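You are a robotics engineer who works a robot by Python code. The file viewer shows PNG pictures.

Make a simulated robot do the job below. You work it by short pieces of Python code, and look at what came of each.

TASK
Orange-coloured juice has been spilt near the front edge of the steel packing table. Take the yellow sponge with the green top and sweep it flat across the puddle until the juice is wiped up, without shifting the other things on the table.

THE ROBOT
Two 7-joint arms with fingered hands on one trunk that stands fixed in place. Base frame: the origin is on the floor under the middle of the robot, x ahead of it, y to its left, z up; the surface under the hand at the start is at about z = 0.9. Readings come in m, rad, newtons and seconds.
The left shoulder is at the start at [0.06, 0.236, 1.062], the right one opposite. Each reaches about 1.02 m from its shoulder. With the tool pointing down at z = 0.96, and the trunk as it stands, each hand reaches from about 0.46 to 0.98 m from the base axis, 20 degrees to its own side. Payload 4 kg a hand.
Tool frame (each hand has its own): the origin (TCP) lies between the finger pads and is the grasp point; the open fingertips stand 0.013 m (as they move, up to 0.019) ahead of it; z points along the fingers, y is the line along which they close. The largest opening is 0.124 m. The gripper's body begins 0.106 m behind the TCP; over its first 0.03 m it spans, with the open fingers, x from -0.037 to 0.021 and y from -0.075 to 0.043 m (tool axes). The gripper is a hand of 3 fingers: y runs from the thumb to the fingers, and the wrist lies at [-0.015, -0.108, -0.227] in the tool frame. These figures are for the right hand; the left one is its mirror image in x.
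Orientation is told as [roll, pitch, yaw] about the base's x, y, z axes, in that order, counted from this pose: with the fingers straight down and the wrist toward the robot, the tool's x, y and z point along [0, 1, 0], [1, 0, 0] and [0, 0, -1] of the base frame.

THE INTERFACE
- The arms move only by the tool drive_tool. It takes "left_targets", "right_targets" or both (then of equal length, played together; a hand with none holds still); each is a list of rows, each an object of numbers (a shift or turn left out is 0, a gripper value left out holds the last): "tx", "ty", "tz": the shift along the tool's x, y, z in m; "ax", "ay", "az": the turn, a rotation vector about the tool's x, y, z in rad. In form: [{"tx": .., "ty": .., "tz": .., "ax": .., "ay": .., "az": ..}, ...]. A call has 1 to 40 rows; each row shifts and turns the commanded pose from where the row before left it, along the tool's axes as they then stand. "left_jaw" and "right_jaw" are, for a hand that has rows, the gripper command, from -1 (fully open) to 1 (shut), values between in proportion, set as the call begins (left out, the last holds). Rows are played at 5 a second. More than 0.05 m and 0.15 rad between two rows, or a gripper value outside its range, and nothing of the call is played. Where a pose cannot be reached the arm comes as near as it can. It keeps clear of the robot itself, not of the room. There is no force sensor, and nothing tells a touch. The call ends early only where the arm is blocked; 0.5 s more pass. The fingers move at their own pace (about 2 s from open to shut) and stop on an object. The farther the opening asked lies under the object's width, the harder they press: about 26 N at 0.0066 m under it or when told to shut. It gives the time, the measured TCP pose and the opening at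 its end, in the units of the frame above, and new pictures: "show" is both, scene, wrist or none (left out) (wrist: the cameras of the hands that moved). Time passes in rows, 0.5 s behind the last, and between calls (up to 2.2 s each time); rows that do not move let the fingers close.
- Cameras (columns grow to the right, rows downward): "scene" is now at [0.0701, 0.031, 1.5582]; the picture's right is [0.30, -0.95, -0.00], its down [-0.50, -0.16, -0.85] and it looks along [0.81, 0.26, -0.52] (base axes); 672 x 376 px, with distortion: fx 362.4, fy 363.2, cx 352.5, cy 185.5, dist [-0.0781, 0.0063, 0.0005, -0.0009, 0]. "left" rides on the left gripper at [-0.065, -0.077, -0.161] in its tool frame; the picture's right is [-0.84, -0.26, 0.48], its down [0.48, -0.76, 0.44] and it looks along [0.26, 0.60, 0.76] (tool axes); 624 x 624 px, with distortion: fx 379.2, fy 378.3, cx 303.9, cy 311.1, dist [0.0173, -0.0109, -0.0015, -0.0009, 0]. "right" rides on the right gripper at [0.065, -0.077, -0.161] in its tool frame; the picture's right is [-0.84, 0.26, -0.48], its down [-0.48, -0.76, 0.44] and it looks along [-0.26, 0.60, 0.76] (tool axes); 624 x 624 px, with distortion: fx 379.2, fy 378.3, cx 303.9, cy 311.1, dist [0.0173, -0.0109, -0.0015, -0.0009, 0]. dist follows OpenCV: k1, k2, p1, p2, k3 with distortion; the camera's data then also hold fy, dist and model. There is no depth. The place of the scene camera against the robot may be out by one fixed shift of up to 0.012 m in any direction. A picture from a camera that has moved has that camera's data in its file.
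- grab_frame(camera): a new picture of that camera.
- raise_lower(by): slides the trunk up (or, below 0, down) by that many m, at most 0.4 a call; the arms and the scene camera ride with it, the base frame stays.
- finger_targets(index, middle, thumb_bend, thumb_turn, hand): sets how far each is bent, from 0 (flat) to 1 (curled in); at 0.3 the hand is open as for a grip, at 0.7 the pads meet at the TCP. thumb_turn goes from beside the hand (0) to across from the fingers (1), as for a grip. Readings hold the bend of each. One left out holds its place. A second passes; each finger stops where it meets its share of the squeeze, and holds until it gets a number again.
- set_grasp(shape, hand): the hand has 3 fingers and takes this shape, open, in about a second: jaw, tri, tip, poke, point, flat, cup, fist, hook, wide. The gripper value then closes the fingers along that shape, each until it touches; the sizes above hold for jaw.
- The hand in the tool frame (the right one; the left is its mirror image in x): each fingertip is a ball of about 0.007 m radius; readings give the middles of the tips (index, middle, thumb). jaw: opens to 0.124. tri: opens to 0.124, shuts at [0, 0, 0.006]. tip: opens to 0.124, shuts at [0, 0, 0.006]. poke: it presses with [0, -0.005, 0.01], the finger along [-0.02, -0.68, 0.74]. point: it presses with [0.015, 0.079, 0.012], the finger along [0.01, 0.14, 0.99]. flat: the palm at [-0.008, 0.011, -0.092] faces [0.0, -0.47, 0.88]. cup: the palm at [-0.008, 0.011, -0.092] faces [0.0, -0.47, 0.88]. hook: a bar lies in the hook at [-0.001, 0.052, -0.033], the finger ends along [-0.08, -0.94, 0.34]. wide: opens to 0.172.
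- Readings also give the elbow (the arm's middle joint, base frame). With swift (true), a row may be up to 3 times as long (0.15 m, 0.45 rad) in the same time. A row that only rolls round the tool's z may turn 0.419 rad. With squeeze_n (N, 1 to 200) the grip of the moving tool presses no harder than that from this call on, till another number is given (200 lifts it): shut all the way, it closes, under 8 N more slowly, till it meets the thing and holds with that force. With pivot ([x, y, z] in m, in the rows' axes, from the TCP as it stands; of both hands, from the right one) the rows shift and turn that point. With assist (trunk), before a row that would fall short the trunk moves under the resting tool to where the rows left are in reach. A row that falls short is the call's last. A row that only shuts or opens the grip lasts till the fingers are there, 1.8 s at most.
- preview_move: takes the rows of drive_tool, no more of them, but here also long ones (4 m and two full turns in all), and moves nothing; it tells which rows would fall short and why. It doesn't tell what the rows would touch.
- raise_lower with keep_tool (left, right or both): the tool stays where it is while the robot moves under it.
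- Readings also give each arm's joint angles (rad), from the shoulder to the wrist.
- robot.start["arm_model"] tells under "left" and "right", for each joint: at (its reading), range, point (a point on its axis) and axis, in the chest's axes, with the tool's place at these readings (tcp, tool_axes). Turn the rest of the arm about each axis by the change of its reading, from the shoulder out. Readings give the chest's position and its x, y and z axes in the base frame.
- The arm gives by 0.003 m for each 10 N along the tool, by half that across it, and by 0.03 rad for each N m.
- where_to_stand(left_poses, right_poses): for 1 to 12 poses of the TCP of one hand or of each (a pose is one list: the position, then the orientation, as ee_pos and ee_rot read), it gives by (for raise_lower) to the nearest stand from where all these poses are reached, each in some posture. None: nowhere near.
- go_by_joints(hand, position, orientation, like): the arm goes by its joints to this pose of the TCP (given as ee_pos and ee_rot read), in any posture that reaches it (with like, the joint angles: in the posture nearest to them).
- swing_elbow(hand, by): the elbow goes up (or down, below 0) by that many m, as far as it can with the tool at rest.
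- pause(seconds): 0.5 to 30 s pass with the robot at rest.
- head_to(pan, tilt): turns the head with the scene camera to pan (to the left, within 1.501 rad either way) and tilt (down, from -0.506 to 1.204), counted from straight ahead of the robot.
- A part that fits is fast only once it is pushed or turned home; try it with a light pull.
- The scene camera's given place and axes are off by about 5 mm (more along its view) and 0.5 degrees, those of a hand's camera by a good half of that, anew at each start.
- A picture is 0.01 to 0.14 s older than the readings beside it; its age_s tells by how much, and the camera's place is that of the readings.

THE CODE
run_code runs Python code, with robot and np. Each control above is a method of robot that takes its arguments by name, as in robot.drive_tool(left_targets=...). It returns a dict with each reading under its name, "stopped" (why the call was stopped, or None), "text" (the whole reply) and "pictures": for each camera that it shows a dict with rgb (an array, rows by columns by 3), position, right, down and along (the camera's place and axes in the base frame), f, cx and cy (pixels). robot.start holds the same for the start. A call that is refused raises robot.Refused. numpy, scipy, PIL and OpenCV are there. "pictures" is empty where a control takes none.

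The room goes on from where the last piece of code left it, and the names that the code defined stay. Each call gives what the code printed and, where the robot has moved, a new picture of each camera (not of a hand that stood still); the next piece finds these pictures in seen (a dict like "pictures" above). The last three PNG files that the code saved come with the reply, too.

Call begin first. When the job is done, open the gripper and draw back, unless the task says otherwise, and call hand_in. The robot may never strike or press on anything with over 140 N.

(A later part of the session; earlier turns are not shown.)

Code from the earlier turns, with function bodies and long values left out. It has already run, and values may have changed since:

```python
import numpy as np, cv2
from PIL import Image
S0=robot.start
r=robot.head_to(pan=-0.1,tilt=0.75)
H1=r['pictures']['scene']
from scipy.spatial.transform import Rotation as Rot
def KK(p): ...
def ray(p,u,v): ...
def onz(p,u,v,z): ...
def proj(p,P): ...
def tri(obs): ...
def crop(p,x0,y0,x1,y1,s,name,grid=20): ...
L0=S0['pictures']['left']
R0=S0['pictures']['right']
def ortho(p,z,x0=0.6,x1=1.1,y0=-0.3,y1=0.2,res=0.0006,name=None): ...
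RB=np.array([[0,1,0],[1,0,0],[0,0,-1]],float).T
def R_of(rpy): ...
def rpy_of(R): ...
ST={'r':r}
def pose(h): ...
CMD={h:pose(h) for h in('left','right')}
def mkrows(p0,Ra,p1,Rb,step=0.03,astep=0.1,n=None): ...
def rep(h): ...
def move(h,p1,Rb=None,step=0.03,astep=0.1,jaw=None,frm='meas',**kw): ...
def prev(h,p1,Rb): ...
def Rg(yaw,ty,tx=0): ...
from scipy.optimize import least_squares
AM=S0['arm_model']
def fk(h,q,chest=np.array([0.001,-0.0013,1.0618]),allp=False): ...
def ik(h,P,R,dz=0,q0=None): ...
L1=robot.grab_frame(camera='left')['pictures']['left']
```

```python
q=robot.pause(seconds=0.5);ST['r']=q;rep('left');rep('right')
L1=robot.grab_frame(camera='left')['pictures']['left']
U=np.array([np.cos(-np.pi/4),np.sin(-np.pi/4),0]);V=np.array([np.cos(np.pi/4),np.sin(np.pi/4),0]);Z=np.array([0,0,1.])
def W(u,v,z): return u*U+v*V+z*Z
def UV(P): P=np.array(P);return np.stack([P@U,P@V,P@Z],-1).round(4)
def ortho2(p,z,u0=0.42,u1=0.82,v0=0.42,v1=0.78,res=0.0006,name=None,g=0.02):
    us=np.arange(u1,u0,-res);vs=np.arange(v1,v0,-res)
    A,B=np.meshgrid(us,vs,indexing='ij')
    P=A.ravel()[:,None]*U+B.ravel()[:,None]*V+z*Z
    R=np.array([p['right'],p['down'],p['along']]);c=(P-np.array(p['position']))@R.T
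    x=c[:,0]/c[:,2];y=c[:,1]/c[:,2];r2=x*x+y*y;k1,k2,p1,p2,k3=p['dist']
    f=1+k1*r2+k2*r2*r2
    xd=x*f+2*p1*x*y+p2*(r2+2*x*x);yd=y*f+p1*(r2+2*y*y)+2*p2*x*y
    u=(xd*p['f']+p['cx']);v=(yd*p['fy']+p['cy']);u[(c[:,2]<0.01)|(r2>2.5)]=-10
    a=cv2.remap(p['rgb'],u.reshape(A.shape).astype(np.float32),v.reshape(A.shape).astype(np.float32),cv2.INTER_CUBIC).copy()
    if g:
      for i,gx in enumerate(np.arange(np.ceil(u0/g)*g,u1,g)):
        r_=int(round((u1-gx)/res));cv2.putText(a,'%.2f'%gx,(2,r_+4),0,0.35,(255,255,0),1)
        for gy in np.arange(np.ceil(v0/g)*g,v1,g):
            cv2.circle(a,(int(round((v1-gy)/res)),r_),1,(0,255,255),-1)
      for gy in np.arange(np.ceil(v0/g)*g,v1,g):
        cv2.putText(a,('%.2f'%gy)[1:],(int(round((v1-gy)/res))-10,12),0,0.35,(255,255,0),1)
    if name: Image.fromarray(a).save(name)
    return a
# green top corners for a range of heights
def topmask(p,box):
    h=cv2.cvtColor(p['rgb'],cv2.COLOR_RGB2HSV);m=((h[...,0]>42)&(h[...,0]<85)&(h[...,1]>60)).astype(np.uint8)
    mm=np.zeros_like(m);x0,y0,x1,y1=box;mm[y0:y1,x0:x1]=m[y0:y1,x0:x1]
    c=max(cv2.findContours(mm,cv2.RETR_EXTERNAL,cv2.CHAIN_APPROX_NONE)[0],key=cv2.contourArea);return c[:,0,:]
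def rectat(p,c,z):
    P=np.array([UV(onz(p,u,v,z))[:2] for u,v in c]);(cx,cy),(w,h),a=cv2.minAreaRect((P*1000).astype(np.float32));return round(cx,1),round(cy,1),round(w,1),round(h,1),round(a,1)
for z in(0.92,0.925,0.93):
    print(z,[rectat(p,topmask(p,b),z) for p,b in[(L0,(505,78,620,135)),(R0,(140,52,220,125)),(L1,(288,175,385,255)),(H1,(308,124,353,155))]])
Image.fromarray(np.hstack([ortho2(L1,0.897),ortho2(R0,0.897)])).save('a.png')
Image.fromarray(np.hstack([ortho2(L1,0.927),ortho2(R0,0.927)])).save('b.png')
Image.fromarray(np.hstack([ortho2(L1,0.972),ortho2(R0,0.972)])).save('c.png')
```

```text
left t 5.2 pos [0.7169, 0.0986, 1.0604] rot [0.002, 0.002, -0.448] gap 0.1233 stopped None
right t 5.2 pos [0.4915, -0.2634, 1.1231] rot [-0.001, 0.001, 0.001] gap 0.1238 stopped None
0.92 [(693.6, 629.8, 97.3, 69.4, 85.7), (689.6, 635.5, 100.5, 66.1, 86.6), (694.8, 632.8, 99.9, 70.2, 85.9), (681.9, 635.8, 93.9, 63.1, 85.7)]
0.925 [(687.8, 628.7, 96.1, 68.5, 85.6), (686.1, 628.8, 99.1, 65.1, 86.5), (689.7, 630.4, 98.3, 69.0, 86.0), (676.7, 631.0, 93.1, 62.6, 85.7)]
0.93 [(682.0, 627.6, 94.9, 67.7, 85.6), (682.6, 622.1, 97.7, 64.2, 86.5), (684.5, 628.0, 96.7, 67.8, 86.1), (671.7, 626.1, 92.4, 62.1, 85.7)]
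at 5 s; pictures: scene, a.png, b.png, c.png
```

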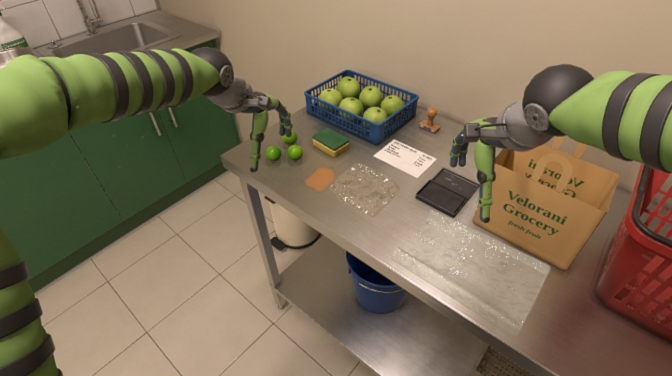

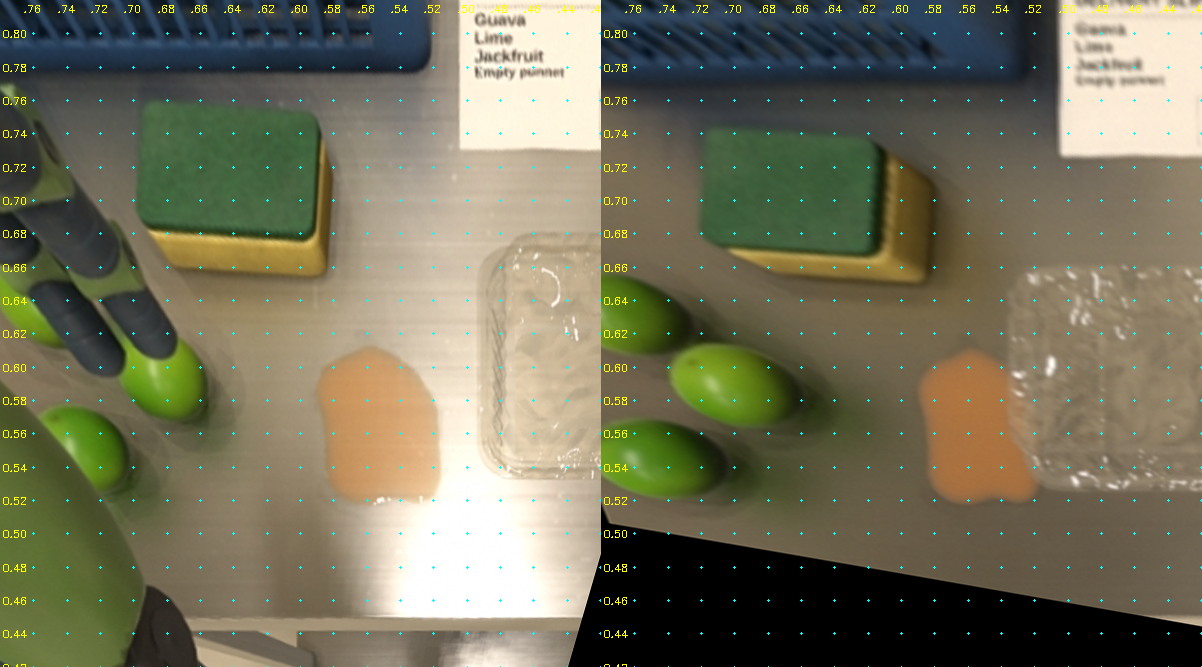

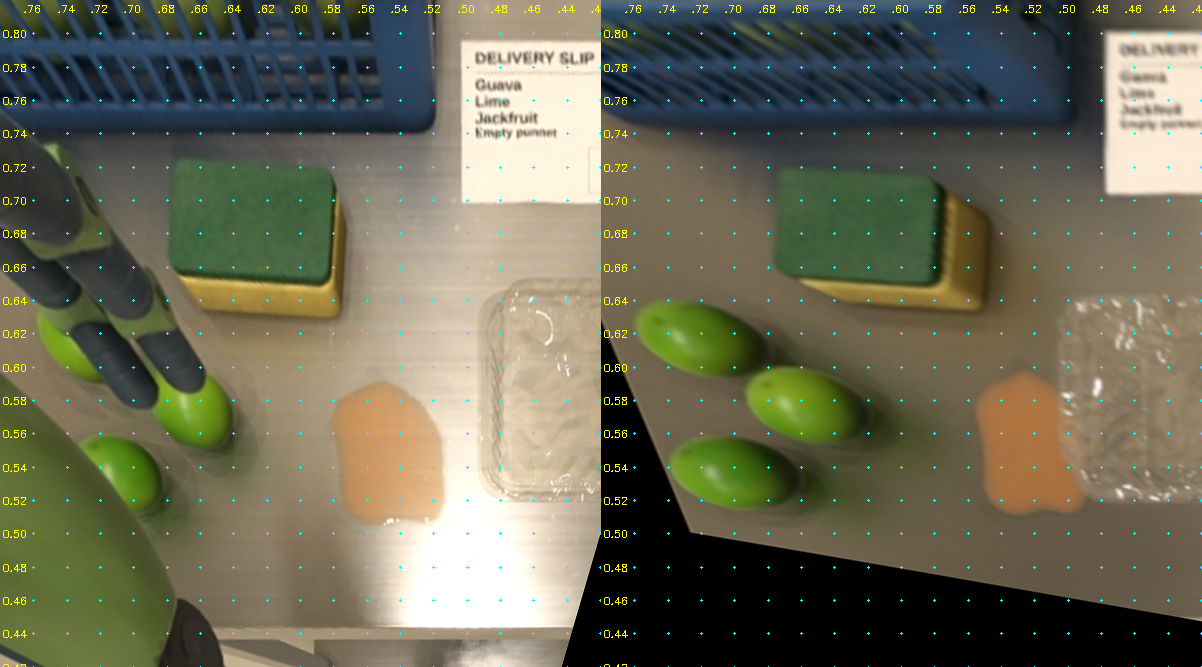

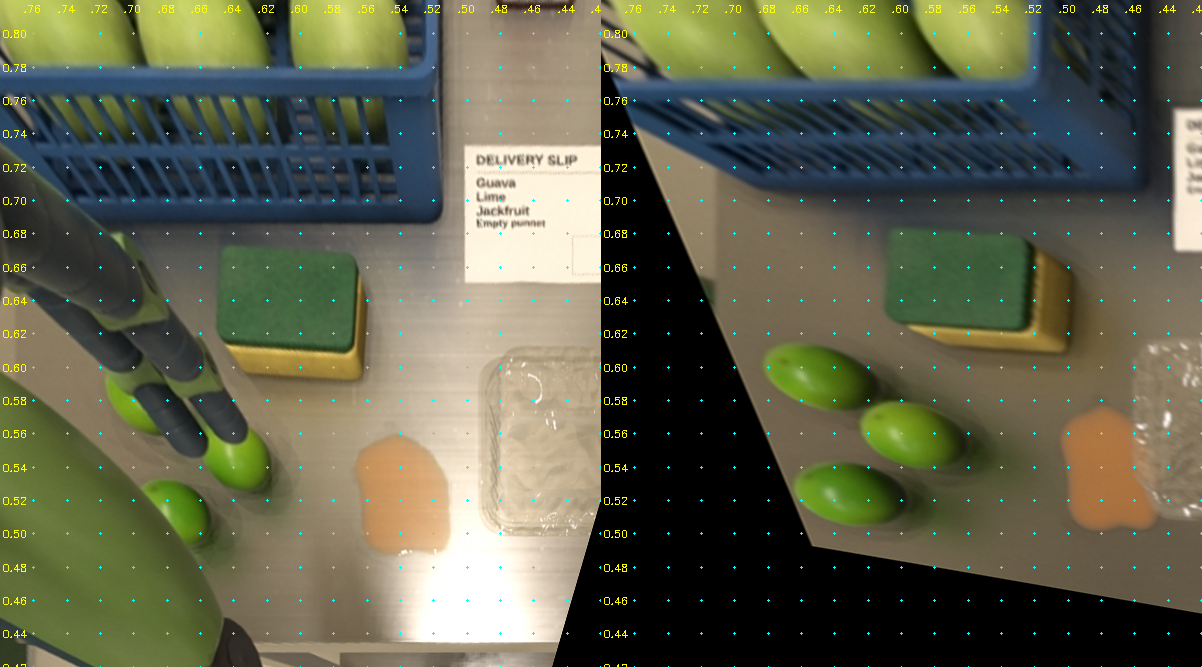

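```python
def camof(h,P,R):
    Pm,Rm=np.array(S0[h+'_ee_pos']),R_of(S0[h+'_ee_rot']);p=S0['pictures'][h]
    c=dict(p);c['position']=P+R@Rm.T@(p['position']-Pm)
    for k in('right','down','along'):c[k]=R@Rm.T@p[k]
    return c
T=[W(0.686,0.628,0.91),W(0.56,0.553,0.9),W(0.48,0.553,0.9),W(0.58,0.49,0.94)]
for P,rpy in [([0.70,0.24,1.02],[0,-0.5,-0.8]),([0.70,0.24,1.02],[0,-0.6,-1.0]),([0.72,0.22,1.01],[0,-0.4,-0.9]),([0.72,0.22,1.01],[-0.2,-0.5,-0.8])]:
    R=R_of(rpy);c=camof('left',np.array(P),R)
    print(P,rpy,UV(P),UV(c['position']),proj(c,T).round().tolist());prev('left',P,R)
for uv in[(474,222),(567,270)]:print('bag',onz(H1,*uv,0.897))
```

```text
[0.7, 0.24, 1.02] [0, -0.5, -0.8] [0.3253 0.6647 1.02  ] [0.1805 0.6021 1.122 ] [[369.0, 270.0], [452.0, 283.0], [484.0, 318.0], [487.0, 216.0]]
every row is in reach
left fingertips at the last pose, as now bent (base frame): [[0.74, 0.191, 1.049], [0.752, 0.203, 1.049], [0.66, 0.285, 0.986]]
[0.7, 0.24, 1.02] [0, -0.6, -1.0] [0.3253 0.6647 1.02  ] [0.1617 0.6341 1.1071] [[338.0, 318.0], [420.0, 320.0], [454.0, 345.0], [443.0, 258.0]]
every row is in reach
left fingertips at the last pose, as now bent (base frame): [[0.727, 0.188, 1.056], [0.741, 0.197, 1.056], [0.672, 0.289, 0.98]]
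[0.72, 0.22, 1.01] [0, -0.4, -0.9] [0.3536 0.6647 1.01  ] [0.2141 0.6156 1.1258] [[333.0, 262.0], [424.0, 273.0], [463.0, 308.0], [455.0, 201.0]]
every row is in reach
left fingertips at the last pose, as now bent (base frame): [[0.756, 0.166, 1.033], [0.769, 0.177, 1.033], [0.683, 0.272, 0.982]]
[0.72, 0.22, 1.01] [-0.2, -0.5, -0.8] [0.3536 0.6647 1.01  ] [0.2047 0.6349 1.1205] [[337.0, 291.0], [425.0, 313.0], [459.0, 351.0], [464.0, 251.0]]
every row is in reach
left fingertips at the last pose, as now bent (base frame): [[0.759, 0.172, 1.041], [0.772, 0.182, 1.038], [0.68, 0.265, 0.976]]
bag [ 0.59324161 -0.35070515  0.897     ]
bag [ 0.43988106 -0.50675905  0.897     ]
at 5 s; pictures: scene
```

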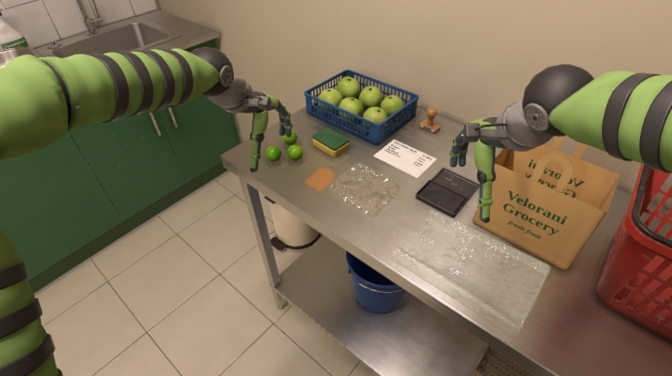

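```python
PL=W(0.335,0.735,1.01);RL=R_of([0,-0.5,-0.95])
print(PL,proj(camof('left',PL,RL),T).round().tolist())
prev('left',PL,RL)
move('left',PL,RL)
RG=Rg(-49,22)
P1=W(0.58,0.56,1.08)
prev('right',P1,RG)
move('right',P1,RG,jaw=-0.5)
q=robot.pause(seconds=0.5);ST['r']=q;print(q['text'])
```

```text
[0.75660426 0.28284271 1.01      ] [[375.0, 258.0], [474.0, 254.0], [522.0, 276.0], [501.0, 187.0]]
every row is in reach
left fingertips at the last pose, as now bent (base frame): [[0.788, 0.229, 1.04], [0.802, 0.239, 1.04], [0.724, 0.334, 0.976]]
left t 7.9 pos [0.7585, 0.2845, 1.0082] rot [0.006, -0.502, -0.954] gap 0.1237 stopped None
every row is in reach
right fingertips at the last pose, as now bent (base frame): [[0.858, -0.061, 1.078], [0.847, -0.072, 1.072], [0.761, 0.037, 1.078]]
right t 11.9 pos [0.8044, -0.0134, 1.0805] rot [0.386, -0.002, -0.852] gap 0.093 stopped None
time_s: 12.4
left_ee_pos: [0.7587, 0.2844, 1.0084]
left_ee_rot: [0.006, -0.502, -0.954]
left_finger_gap: 0.1237
left_shape: jaw
left_bend: [0.3, 0.3, 0.3, 0.98]
left_fingertips: [[-0.0078, 0.0687, 0.0055], [0.0088, 0.0689, 0.0051], [0.0007, -0.0694, 0.0018]]
left_joint angles: [0.913, 0.909, 1.115, 1.407, -0.089, 0.668, -1.269]
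left_elbow: [0.2858, 0.5357, 1.1972]
right_ee_pos: [0.8045, -0.0132, 1.0804]
right_ee_rot: [0.386, -0.002, -0.852]
right_finger_gap: 0.093
right_shape: jaw
right_bend: [0.4, 0.4, 0.4, 0.99]
right_fingertips: [[0.0081, 0.0526, 0.0049], [-0.0094, 0.0523, 0.0052], [0.0001, -0.0554, 0.0062]]
right_joint angles: [-0.482, 0.799, -0.028, 1.199, -1.031, 0.969, 1.864]
right_elbow: [0.3372, -0.1882, 1.346]
trunk travel left (down, up): [-0.425, 0.165]
chest position: [0.0023, 0.0016, 1.0623]
chest axes: [[1.0, 0.0, -0.0026], [0.0, 1.0, -0.0012], [0.0026, 0.0012, 1.0]]
head pan, tilt: [-0.101, 0.75]
at 12 s; pictures: scene, right, left
```

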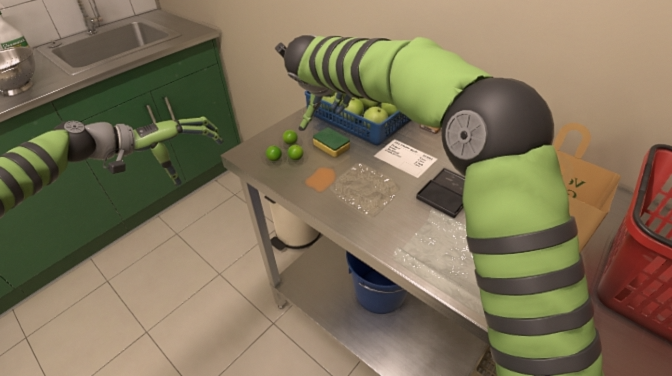

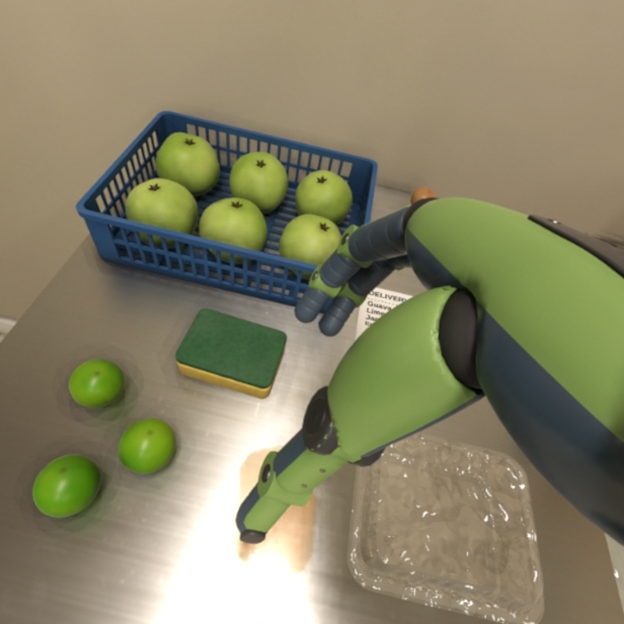

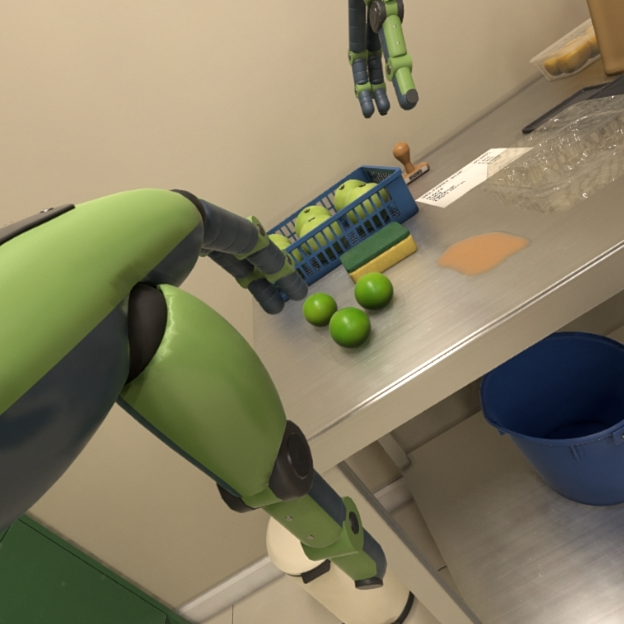

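```python
R1=seen['right'];L2=seen['left']
for z in(0.92,0.925,0.93):
    print(z,[rectat(p,topmask(p,b),z) for p,b in[(R1,(170,303,292,395)),(L1,(288,175,385,255)),(L2,(338,222,412,274))]])
Image.fromarray(np.hstack([ortho2(R1,0.897),ortho2(L2,0.897)])).save('a.png')
print(tri([(R1,97,384),(L2,320,309),(R0,108,28),(L0,458,156)]),tri([(R1,147.5,446),(L2,374,290.5),(R0,88,56),(L0,501,180)]))
P2=W(0.680,0.625,1.01)
prev('right',P2,RG)
move('right',P2,RG,step=0.02)
q=robot.pause(seconds=0.5);ST['r']=q;rep('right');print(q['right_joint angles'],q['chest position'])
```

```text
0.92 [(690.6, 629.6, 96.3, 66.5, 86.1), (694.8, 632.8, 99.9, 70.2, 85.9), (710.4, 623.0, 102.0, 83.7, 84.8)]
0.925 [(687.8, 628.6, 94.9, 65.5, 86.0), (689.7, 630.4, 98.3, 69.0, 86.0), (696.6, 625.0, 99.4, 81.4, 84.9)]
0.93 [(685.0, 627.6, 93.4, 64.5, 86.1), (684.5, 628.0, 96.7, 67.8, 86.1), (682.7, 627.0, 96.7, 79.3, 84.8)]
(array([0.95586059, 0.07846468, 0.92031144]), [0.0005, 0.0003, 0.0009, 0.001]) (array([0.8807641 , 0.06124213, 0.91995647]), [0.0008, 0.0009, 0.0003, 0.0006])
every row is in reach
right fingertips at the last pose, as now bent (base frame): [[0.966, -0.075, 1.007], [0.954, -0.086, 1.001], [0.89, 0.002, 1.004]]
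right t 14.5 pos [0.9244, -0.0426, 1.0082] rot [0.38, 0.001, -0.86] gap 0.093 stopped None
right t 15.0 pos [0.9246, -0.0427, 1.0083] rot [0.38, 0.0, -0.86] gap 0.093 stopped None
[-0.33, 1.222, 0.016, 0.527, -0.929, 1.026, 1.548] [0.0026, 0.0016, 1.0623]
at 15 s; pictures: scene, right, a.png
```

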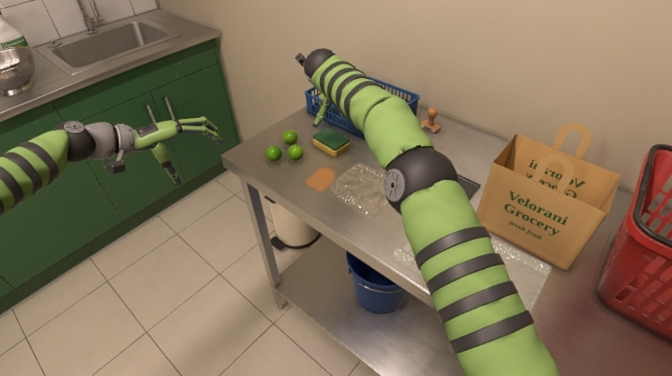

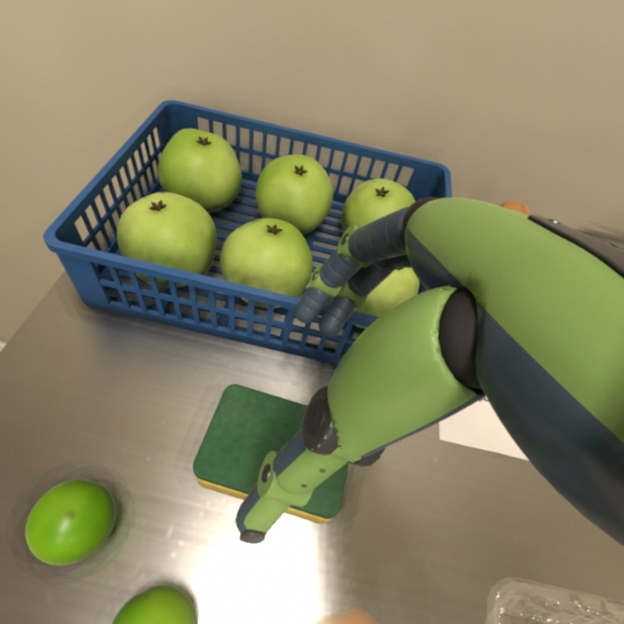

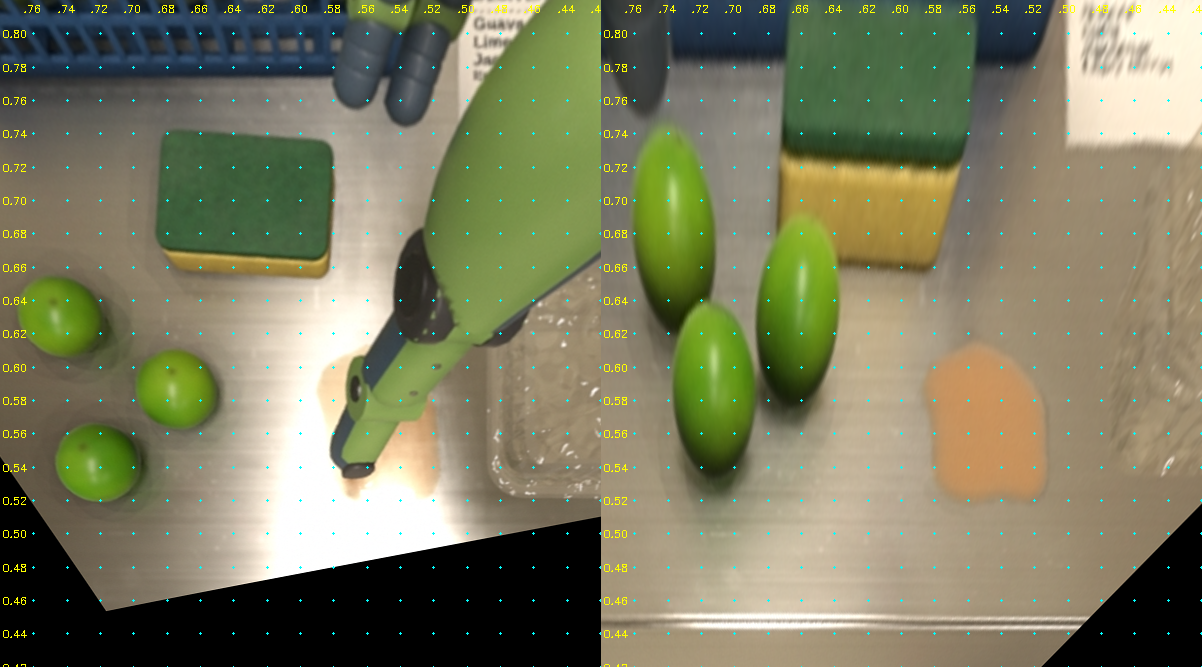

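```python
R2=robot.grab_frame(camera='right')['pictures']['right'];L3=robot.grab_frame(camera='left')['pictures']['left']
def tips(h='right'):
    P,R=pose(h);return np.array([P+R@np.array(t) for t in ST['r'][h+'_fingertips']])
print(UV(pose('right')[0]),UV(tips()))
Image.fromarray(np.hstack([ortho2(R2,0.927,u0=0.6,u1=0.8,v0=0.52,v1=0.74,res=0.0004),ortho2(R1,0.927,u0=0.6,u1=0.8,v0=0.52,v1=0.74,res=0.0004)])).save('a.png')
Image.fromarray(np.hstack([ortho2(R2,0.972,u0=0.7,u1=0.9,v0=0.5,v1=0.8,res=0.0005),ortho2(R1,0.972,u0=0.7,u1=0.9,v0=0.5,v1=0.8,res=0.0005)])).save('b.png')
a=L3['rgb'].copy()
for u,v in proj(L3,tips()):cv2.circle(a,(int(round(u)),int(round(v))),1,(255,0,0),-1)
crop(a,260,60,500,320,4,'c.png')
```

```text
[0.684  0.6236 1.0083] [[0.7371 0.629  1.0068]
 [0.7356 0.6129 1.    ]
 [0.6289 0.6301 1.0026]]
at 15 s; pictures: a.png, b.png, c.png
```

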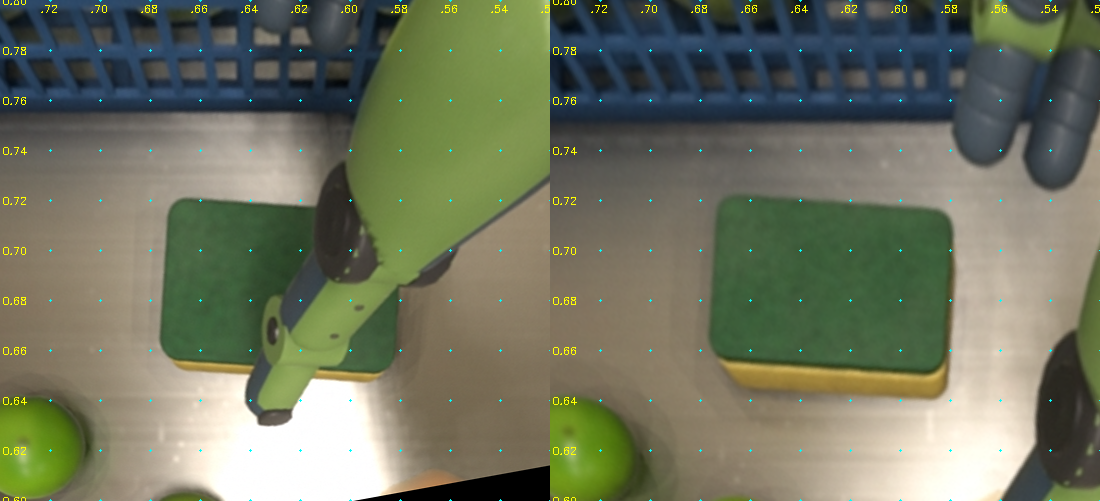

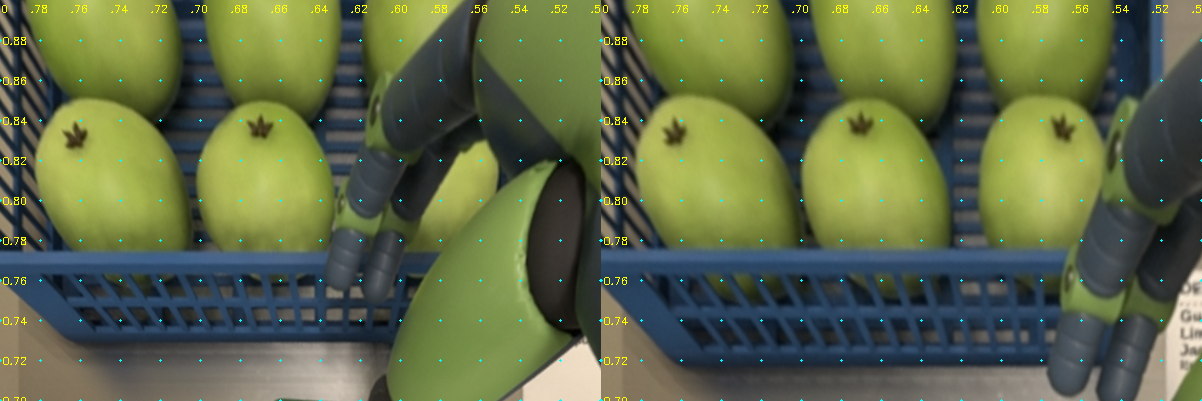

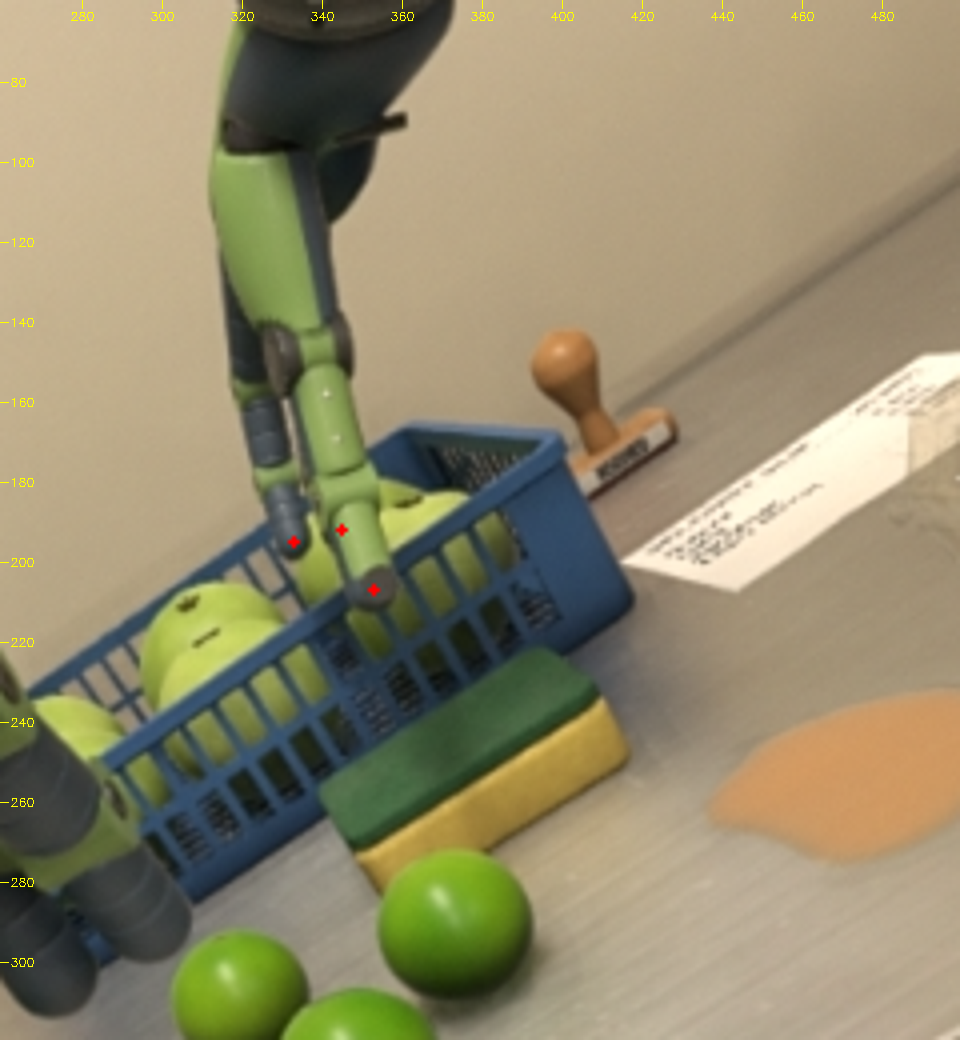

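```python
X,e=tri([(R2,346,238),(L3,319,157)]);print('knuckle',UV(X),e,pose('right')[1].T@(X-pose('right')[0]))
def rel(h,dP,n=None,step=0.01,jaw=None,drot=None,**kw):
    # shift in base axes, counted from the commanded pose
    R=pose(h)[1];dP=np.array(dP,float)
    Rb=R if drot is None else Rot.from_rotvec(drot).as_matrix()@R
    rows=mkrows(np.zeros(3),R,dP,Rb,step,0.05,n)
    a={h+'_targets':rows}
    if jaw is not None:a[h+'_jaw']=jaw
    q=robot.drive_tool(**a,**kw);ST['r']=q
    print('uvz',UV(q[h+'_ee_pos']),'rot',q[h+'_ee_rot'],'gap',q[h+'_finger_gap'],'stop',q['stopped'],'t',q['time_s'])
    return q
rel('right',W(-0.002,0.001,0),n=4,jaw=-0.34)
rel('right',W(0,0,-0.06),step=0.01)
q=robot.pause(seconds=0.5);ST['r']=q;print(UV(pose('right')[0]),UV(tips()),q['right_joint angles'],q['chest position'])
L4=robot.grab_frame(camera='left')['pictures']['left'];crop(L4,260,100,500,320,4,'c.png')
```

```text
knuckle [0.745  0.619  1.0598] [0.0009, 0.0009] [ 0.01904122  0.06117962 -0.04789921]
uvz [0.6804 0.626  1.0082] rot [0.38, 0.0, -0.86] gap 0.0828 stop None t 17.5
uvz [0.6801 0.6254 0.9479] rot [0.38, 0.0, -0.859] gap 0.0828 stop None t 19.1
[0.6803 0.6252 0.9483] [[0.7287 0.6304 0.9462]
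 [0.728  0.6146 0.9406]
 [0.6303 0.6308 0.9451]] [-0.325, 1.225, -0.037, 0.677, -0.958, 0.908, 1.674] [0.0027, 0.0016, 1.0623]
at 20 s; pictures: scene, right, c.png
```

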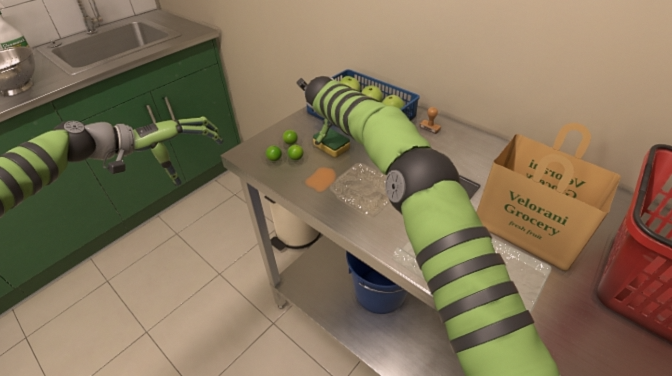

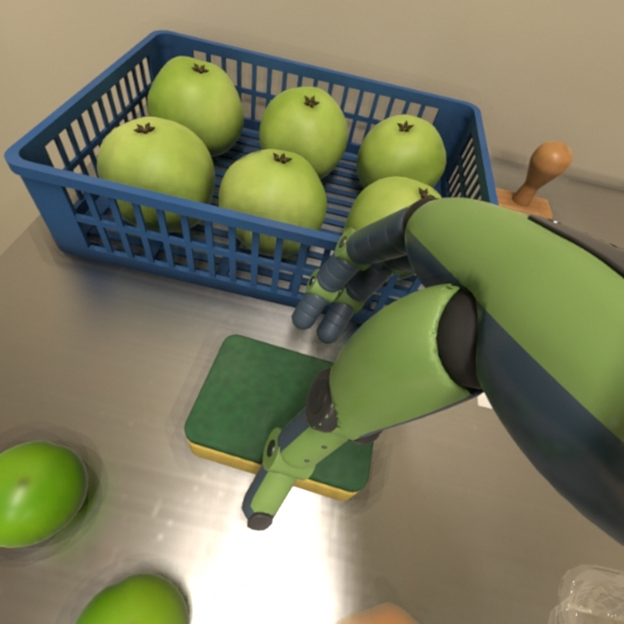

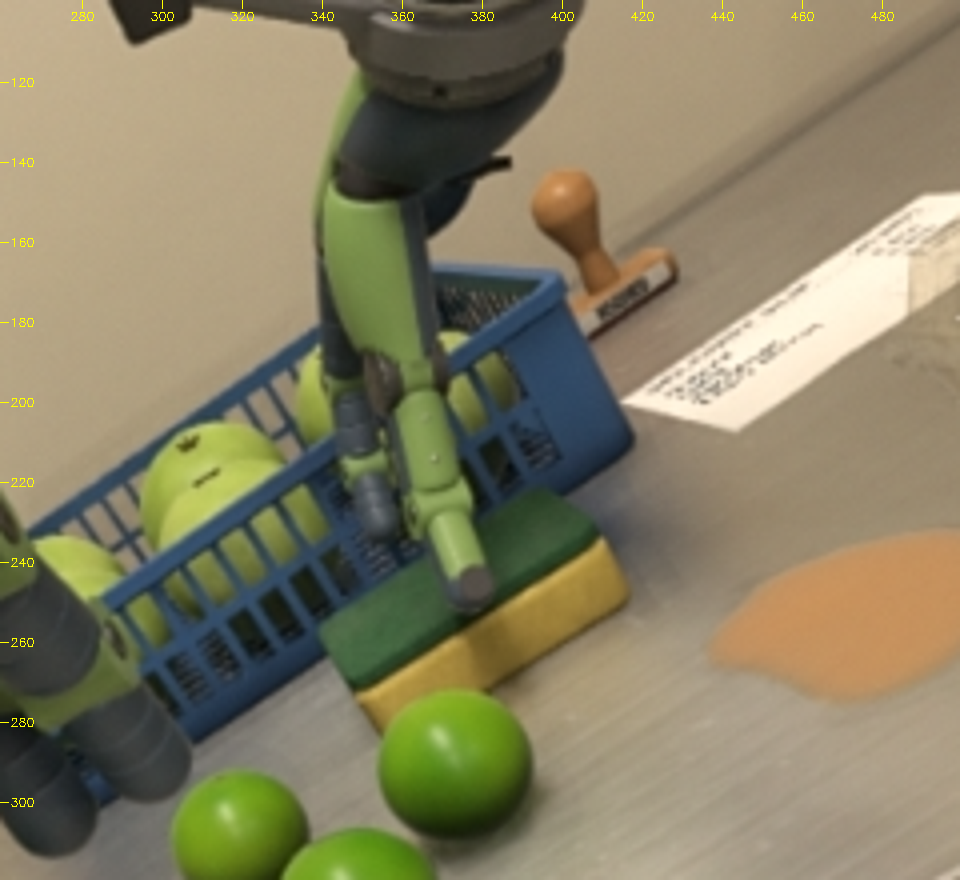

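```python
rel('right',W(0.005,0.0005,0),n=2)
rel('right',W(0,0,-0.0295),step=0.006)
q=robot.pause(seconds=0.5);ST['r']=q;print(UV(pose('right')[0]),UV(tips()),q['right_joint angles'],q['chest position'])
L4=robot.grab_frame(camera='left')['pictures']['left'];crop(L4,300,170,460,310,6,'c.png')
```

```text
uvz [0.6831 0.6254 0.9496] rot [0.38, 0.0, -0.86] gap 0.0828 stop None t 20.6
uvz [0.684  0.6254 0.919 ] rot [0.38, 0.001, -0.86] gap 0.0829 stop None t 22.0
[0.6839 0.6254 0.919 ] [[0.7323 0.6306 0.9169]
 [0.7316 0.6149 0.9112]
 [0.6339 0.631  0.9158]] [-0.314, 1.262, -0.052, 0.672, -0.96, 0.871, 1.695] [0.0025, 0.0017, 1.0623]
at 22 s; pictures: scene, right, c.png
```

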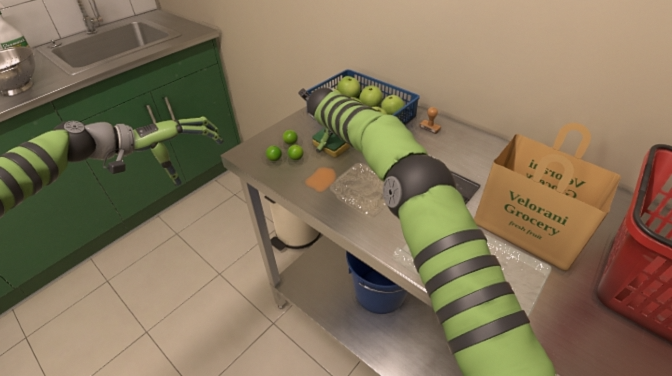

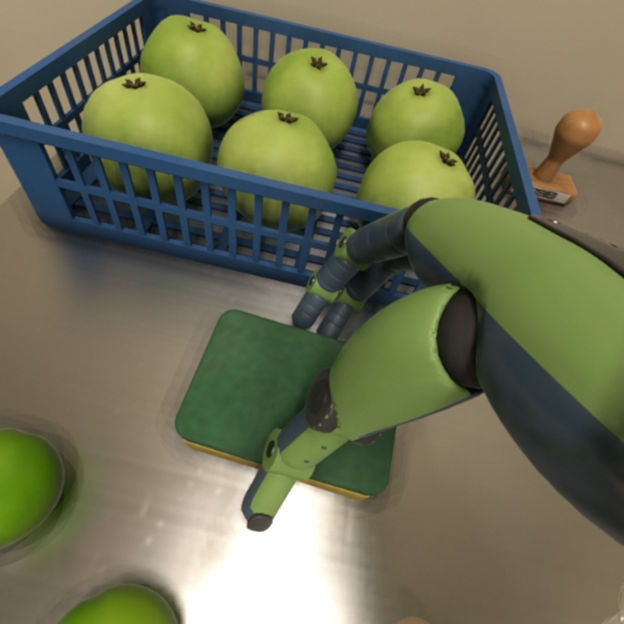

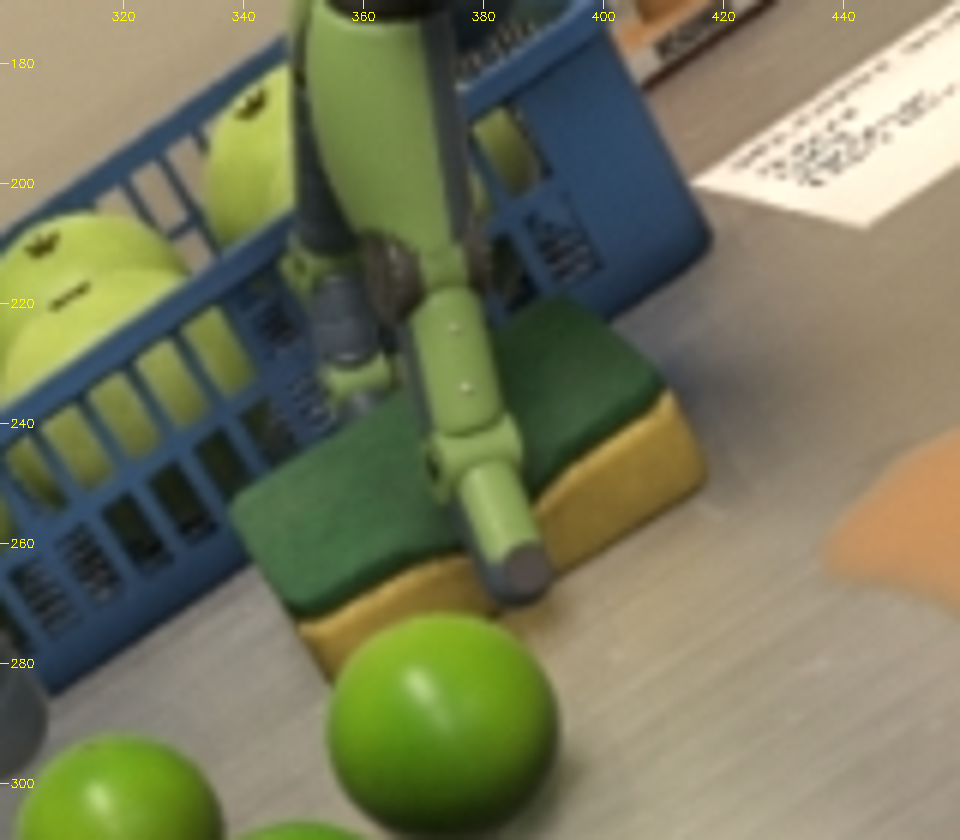

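```python
R4=robot.grab_frame(camera='right')['pictures']['right']
Image.fromarray(np.hstack([ortho2(R4,0.927,u0=0.6,u1=0.8,v0=0.52,v1=0.74,res=0.0004),ortho2(R2,0.927,u0=0.6,u1=0.8,v0=0.52,v1=0.74,res=0.0004)])).save('a.png')
def cr(p,b,s): return np.array(Image.fromarray(p['rgb']).crop(b).resize(((b[2]-b[0])*s,(b[3]-b[1])*s),Image.BICUBIC))
Image.fromarray(np.hstack([cr(L3,(330,205,430,295),7),cr(L4,(330,205,430,295),7)])).save('b.png')
crop(R4,160,270,420,550,4,'c.png')
print(ST['r']['text'])
```

```text
time_s: 22.5
left_ee_pos: [0.7586, 0.2845, 1.0084]
left_ee_rot: [0.006, -0.502, -0.954]
left_finger_gap: 0.1237
left_shape: jaw
left_bend: [0.3, 0.3, 0.3, 0.98]
left_fingertips: [[-0.0078, 0.0687, 0.0055], [0.0088, 0.0689, 0.0051], [0.0007, -0.0694, 0.0018]]
left_joint angles: [0.913, 0.908, 1.115, 1.408, -0.087, 0.668, -1.269]
left_elbow: [0.2888, 0.5364, 1.1994]
right_ee_pos: [0.9258, -0.0414, 0.919]
right_ee_rot: [0.38, 0.001, -0.86]
right_finger_gap: 0.0834
right_shape: jaw
right_bend: [0.43, 0.43, 0.43, 0.99]
right_fingertips: [[0.0074, 0.0479, 0.0052], [-0.0093, 0.0483, 0.0046], [0.0006, -0.0503, 0.0037]]
right_joint angles: [-0.314, 1.262, -0.052, 0.672, -0.96, 0.871, 1.695]
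right_elbow: [0.4324, -0.1534, 1.1787]
trunk travel left (down, up): [-0.425, 0.165]
chest position: [0.0025, 0.0017, 1.0623]
chest axes: [[1.0, 0.0, -0.0029], [0.0, 1.0, -0.0013], [0.0029, 0.0013, 1.0]]
head pan, tilt: [-0.101, 0.75]
at 22 s; pictures: a.png, b.png, c.png
```

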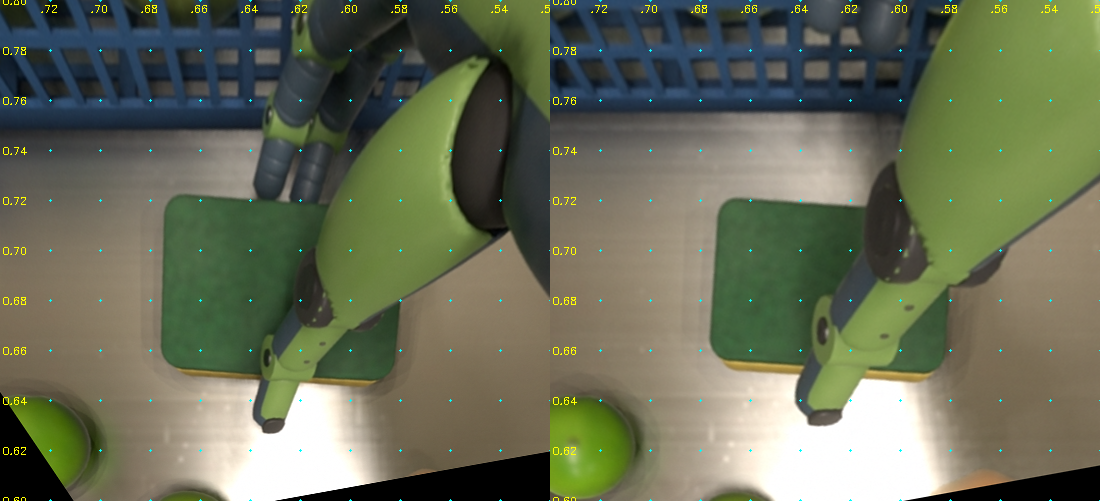

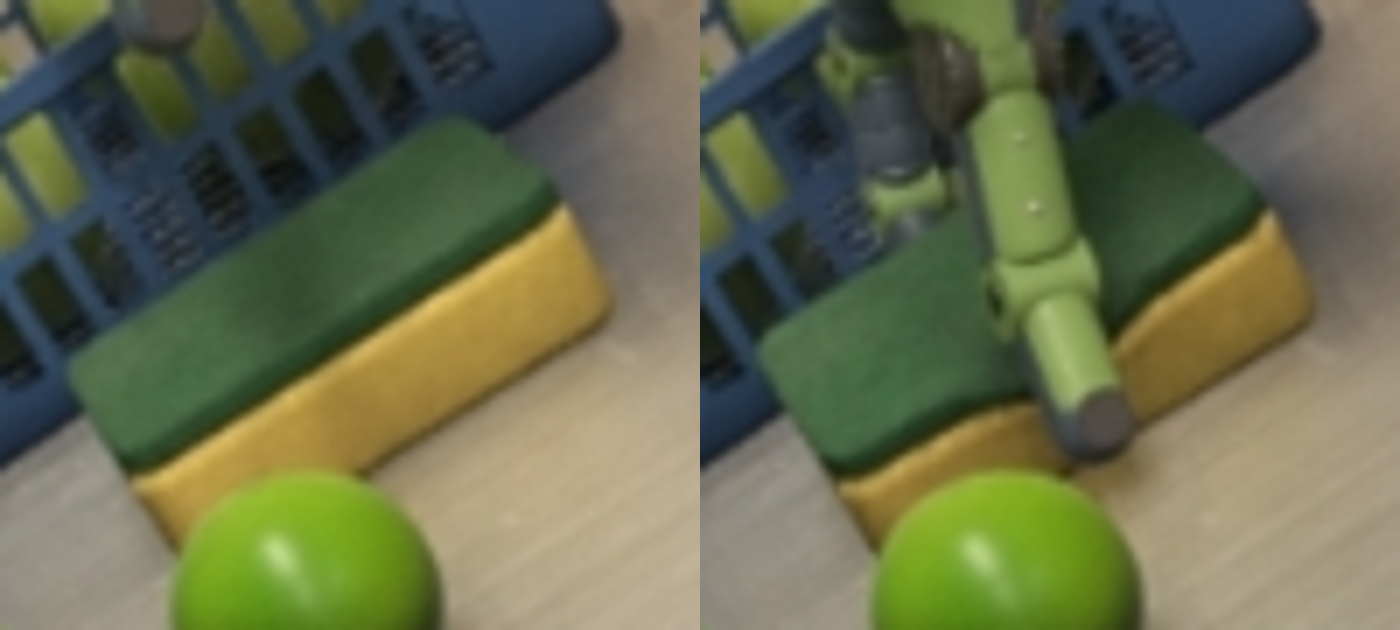

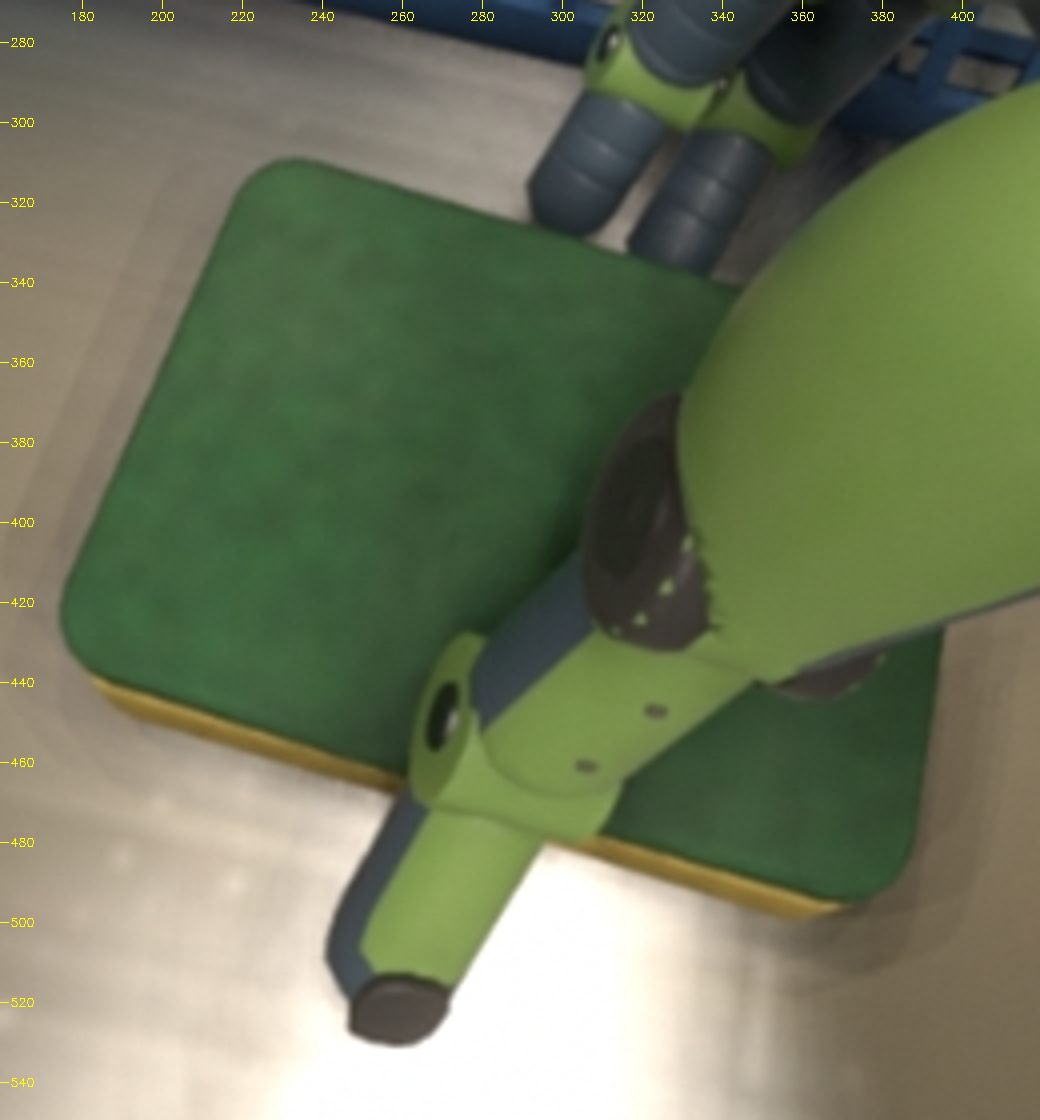

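```python
P,R=pose('right')
for nm,o in {'thumbIP(side)':[(R4,270,449),(L4,371.5,247)],'thumbMCP(side)':[(R4,316,397),(L4,363,216)],'nail':[(R4,259,521),(L4,387.5,264.5)],'dot1':[(R4,323.5,447),(L4,375,224)],'dot2':[(R4,306.5,461),(L4,377,234)],'idxDIP(side)':[(R4,312,281),(L4,354,232)],'idxPIP':[(R4,343,241),(L4,348.5,214)]}.items():
    X,e=tri(o);print(nm,UV(X),e,(R.T@(X-P)).round(4))
```

```text
thumbIP(side) [0.6533 0.6327 0.9389] [0.0006, 0.0006] [ 0.0121 -0.0311 -0.0166]
thumbMCP(side) [0.6613 0.6215 0.9773] [0.0012, 0.0012] [ 0.0165 -0.0224 -0.0562]
nail [0.6315 0.6301 0.9151] [0.0008, 0.0008] [-0.0007 -0.0526  0.004 ]
dot1 [0.6511 0.615  0.9626] [0.0009, 0.0009] [ 0.0043 -0.032  -0.0452]
dot2 [0.6487 0.6191 0.9509] [0.0005, 0.0005] [ 0.0036 -0.0347 -0.0329]
idxDIP(side) [0.7392 0.6318 0.9432] [0.0007, 0.0007] [ 0.0188  0.0546 -0.0187]
idxPIP [0.7458 0.623  0.9689] [0.0004, 0.0004] [ 0.0206  0.0618 -0.0456]
at 22 s; pictures: none, as the robot has not moved
```

```python
rel('right',W(-0.002,0,0.03),step=0.008)
rel('right',W(-0.02,0,0.06),step=0.02)
ims=[];shots={}
for tb in(0.55,0.68):
    q=robot.finger_targets(index=0.3,middle=0.3,thumb_bend=tb,hand='right');ST['r']=q
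    q=robot.pause(seconds=0.5);ST['r']=q
    print(tb,q['right_bend'],q['right_fingertips'],q['right_finger_gap'])
    a=robot.grab_frame(camera='right')['pictures']['right'];b=robot.grab_frame(camera='left')['pictures']['left'];shots[tb]=(a,b)
    crop(a,220,220,440,520,4,'r%d.png'%(tb*100))
crop(b,300,110,430,290,6,'c.png')
```

```text
uvz [0.6837 0.6253 0.9492] rot [0.38, 0.0, -0.86] gap 0.0839 stop None t 23.9
uvz [0.6633 0.625  1.0079] rot [0.38, 0.0, -0.86] gap 0.0839 stop None t 25.2
0.55 [0.3, 0.3, 0.38, 0.99] [[0.008, 0.0692, 0.0046], [-0.0093, 0.0692, 0.0052], [0.0017, -0.028, 0.0111]] 0.0815
0.68 [0.3, 0.3, 0.68, 0.99] [[0.008, 0.0692, 0.0046], [-0.0093, 0.0692, 0.0052], [0.0058, -0.0109, 0.007]] 0.0649
at 28 s; pictures: scene, right, r55.png, r68.png, c.png
```

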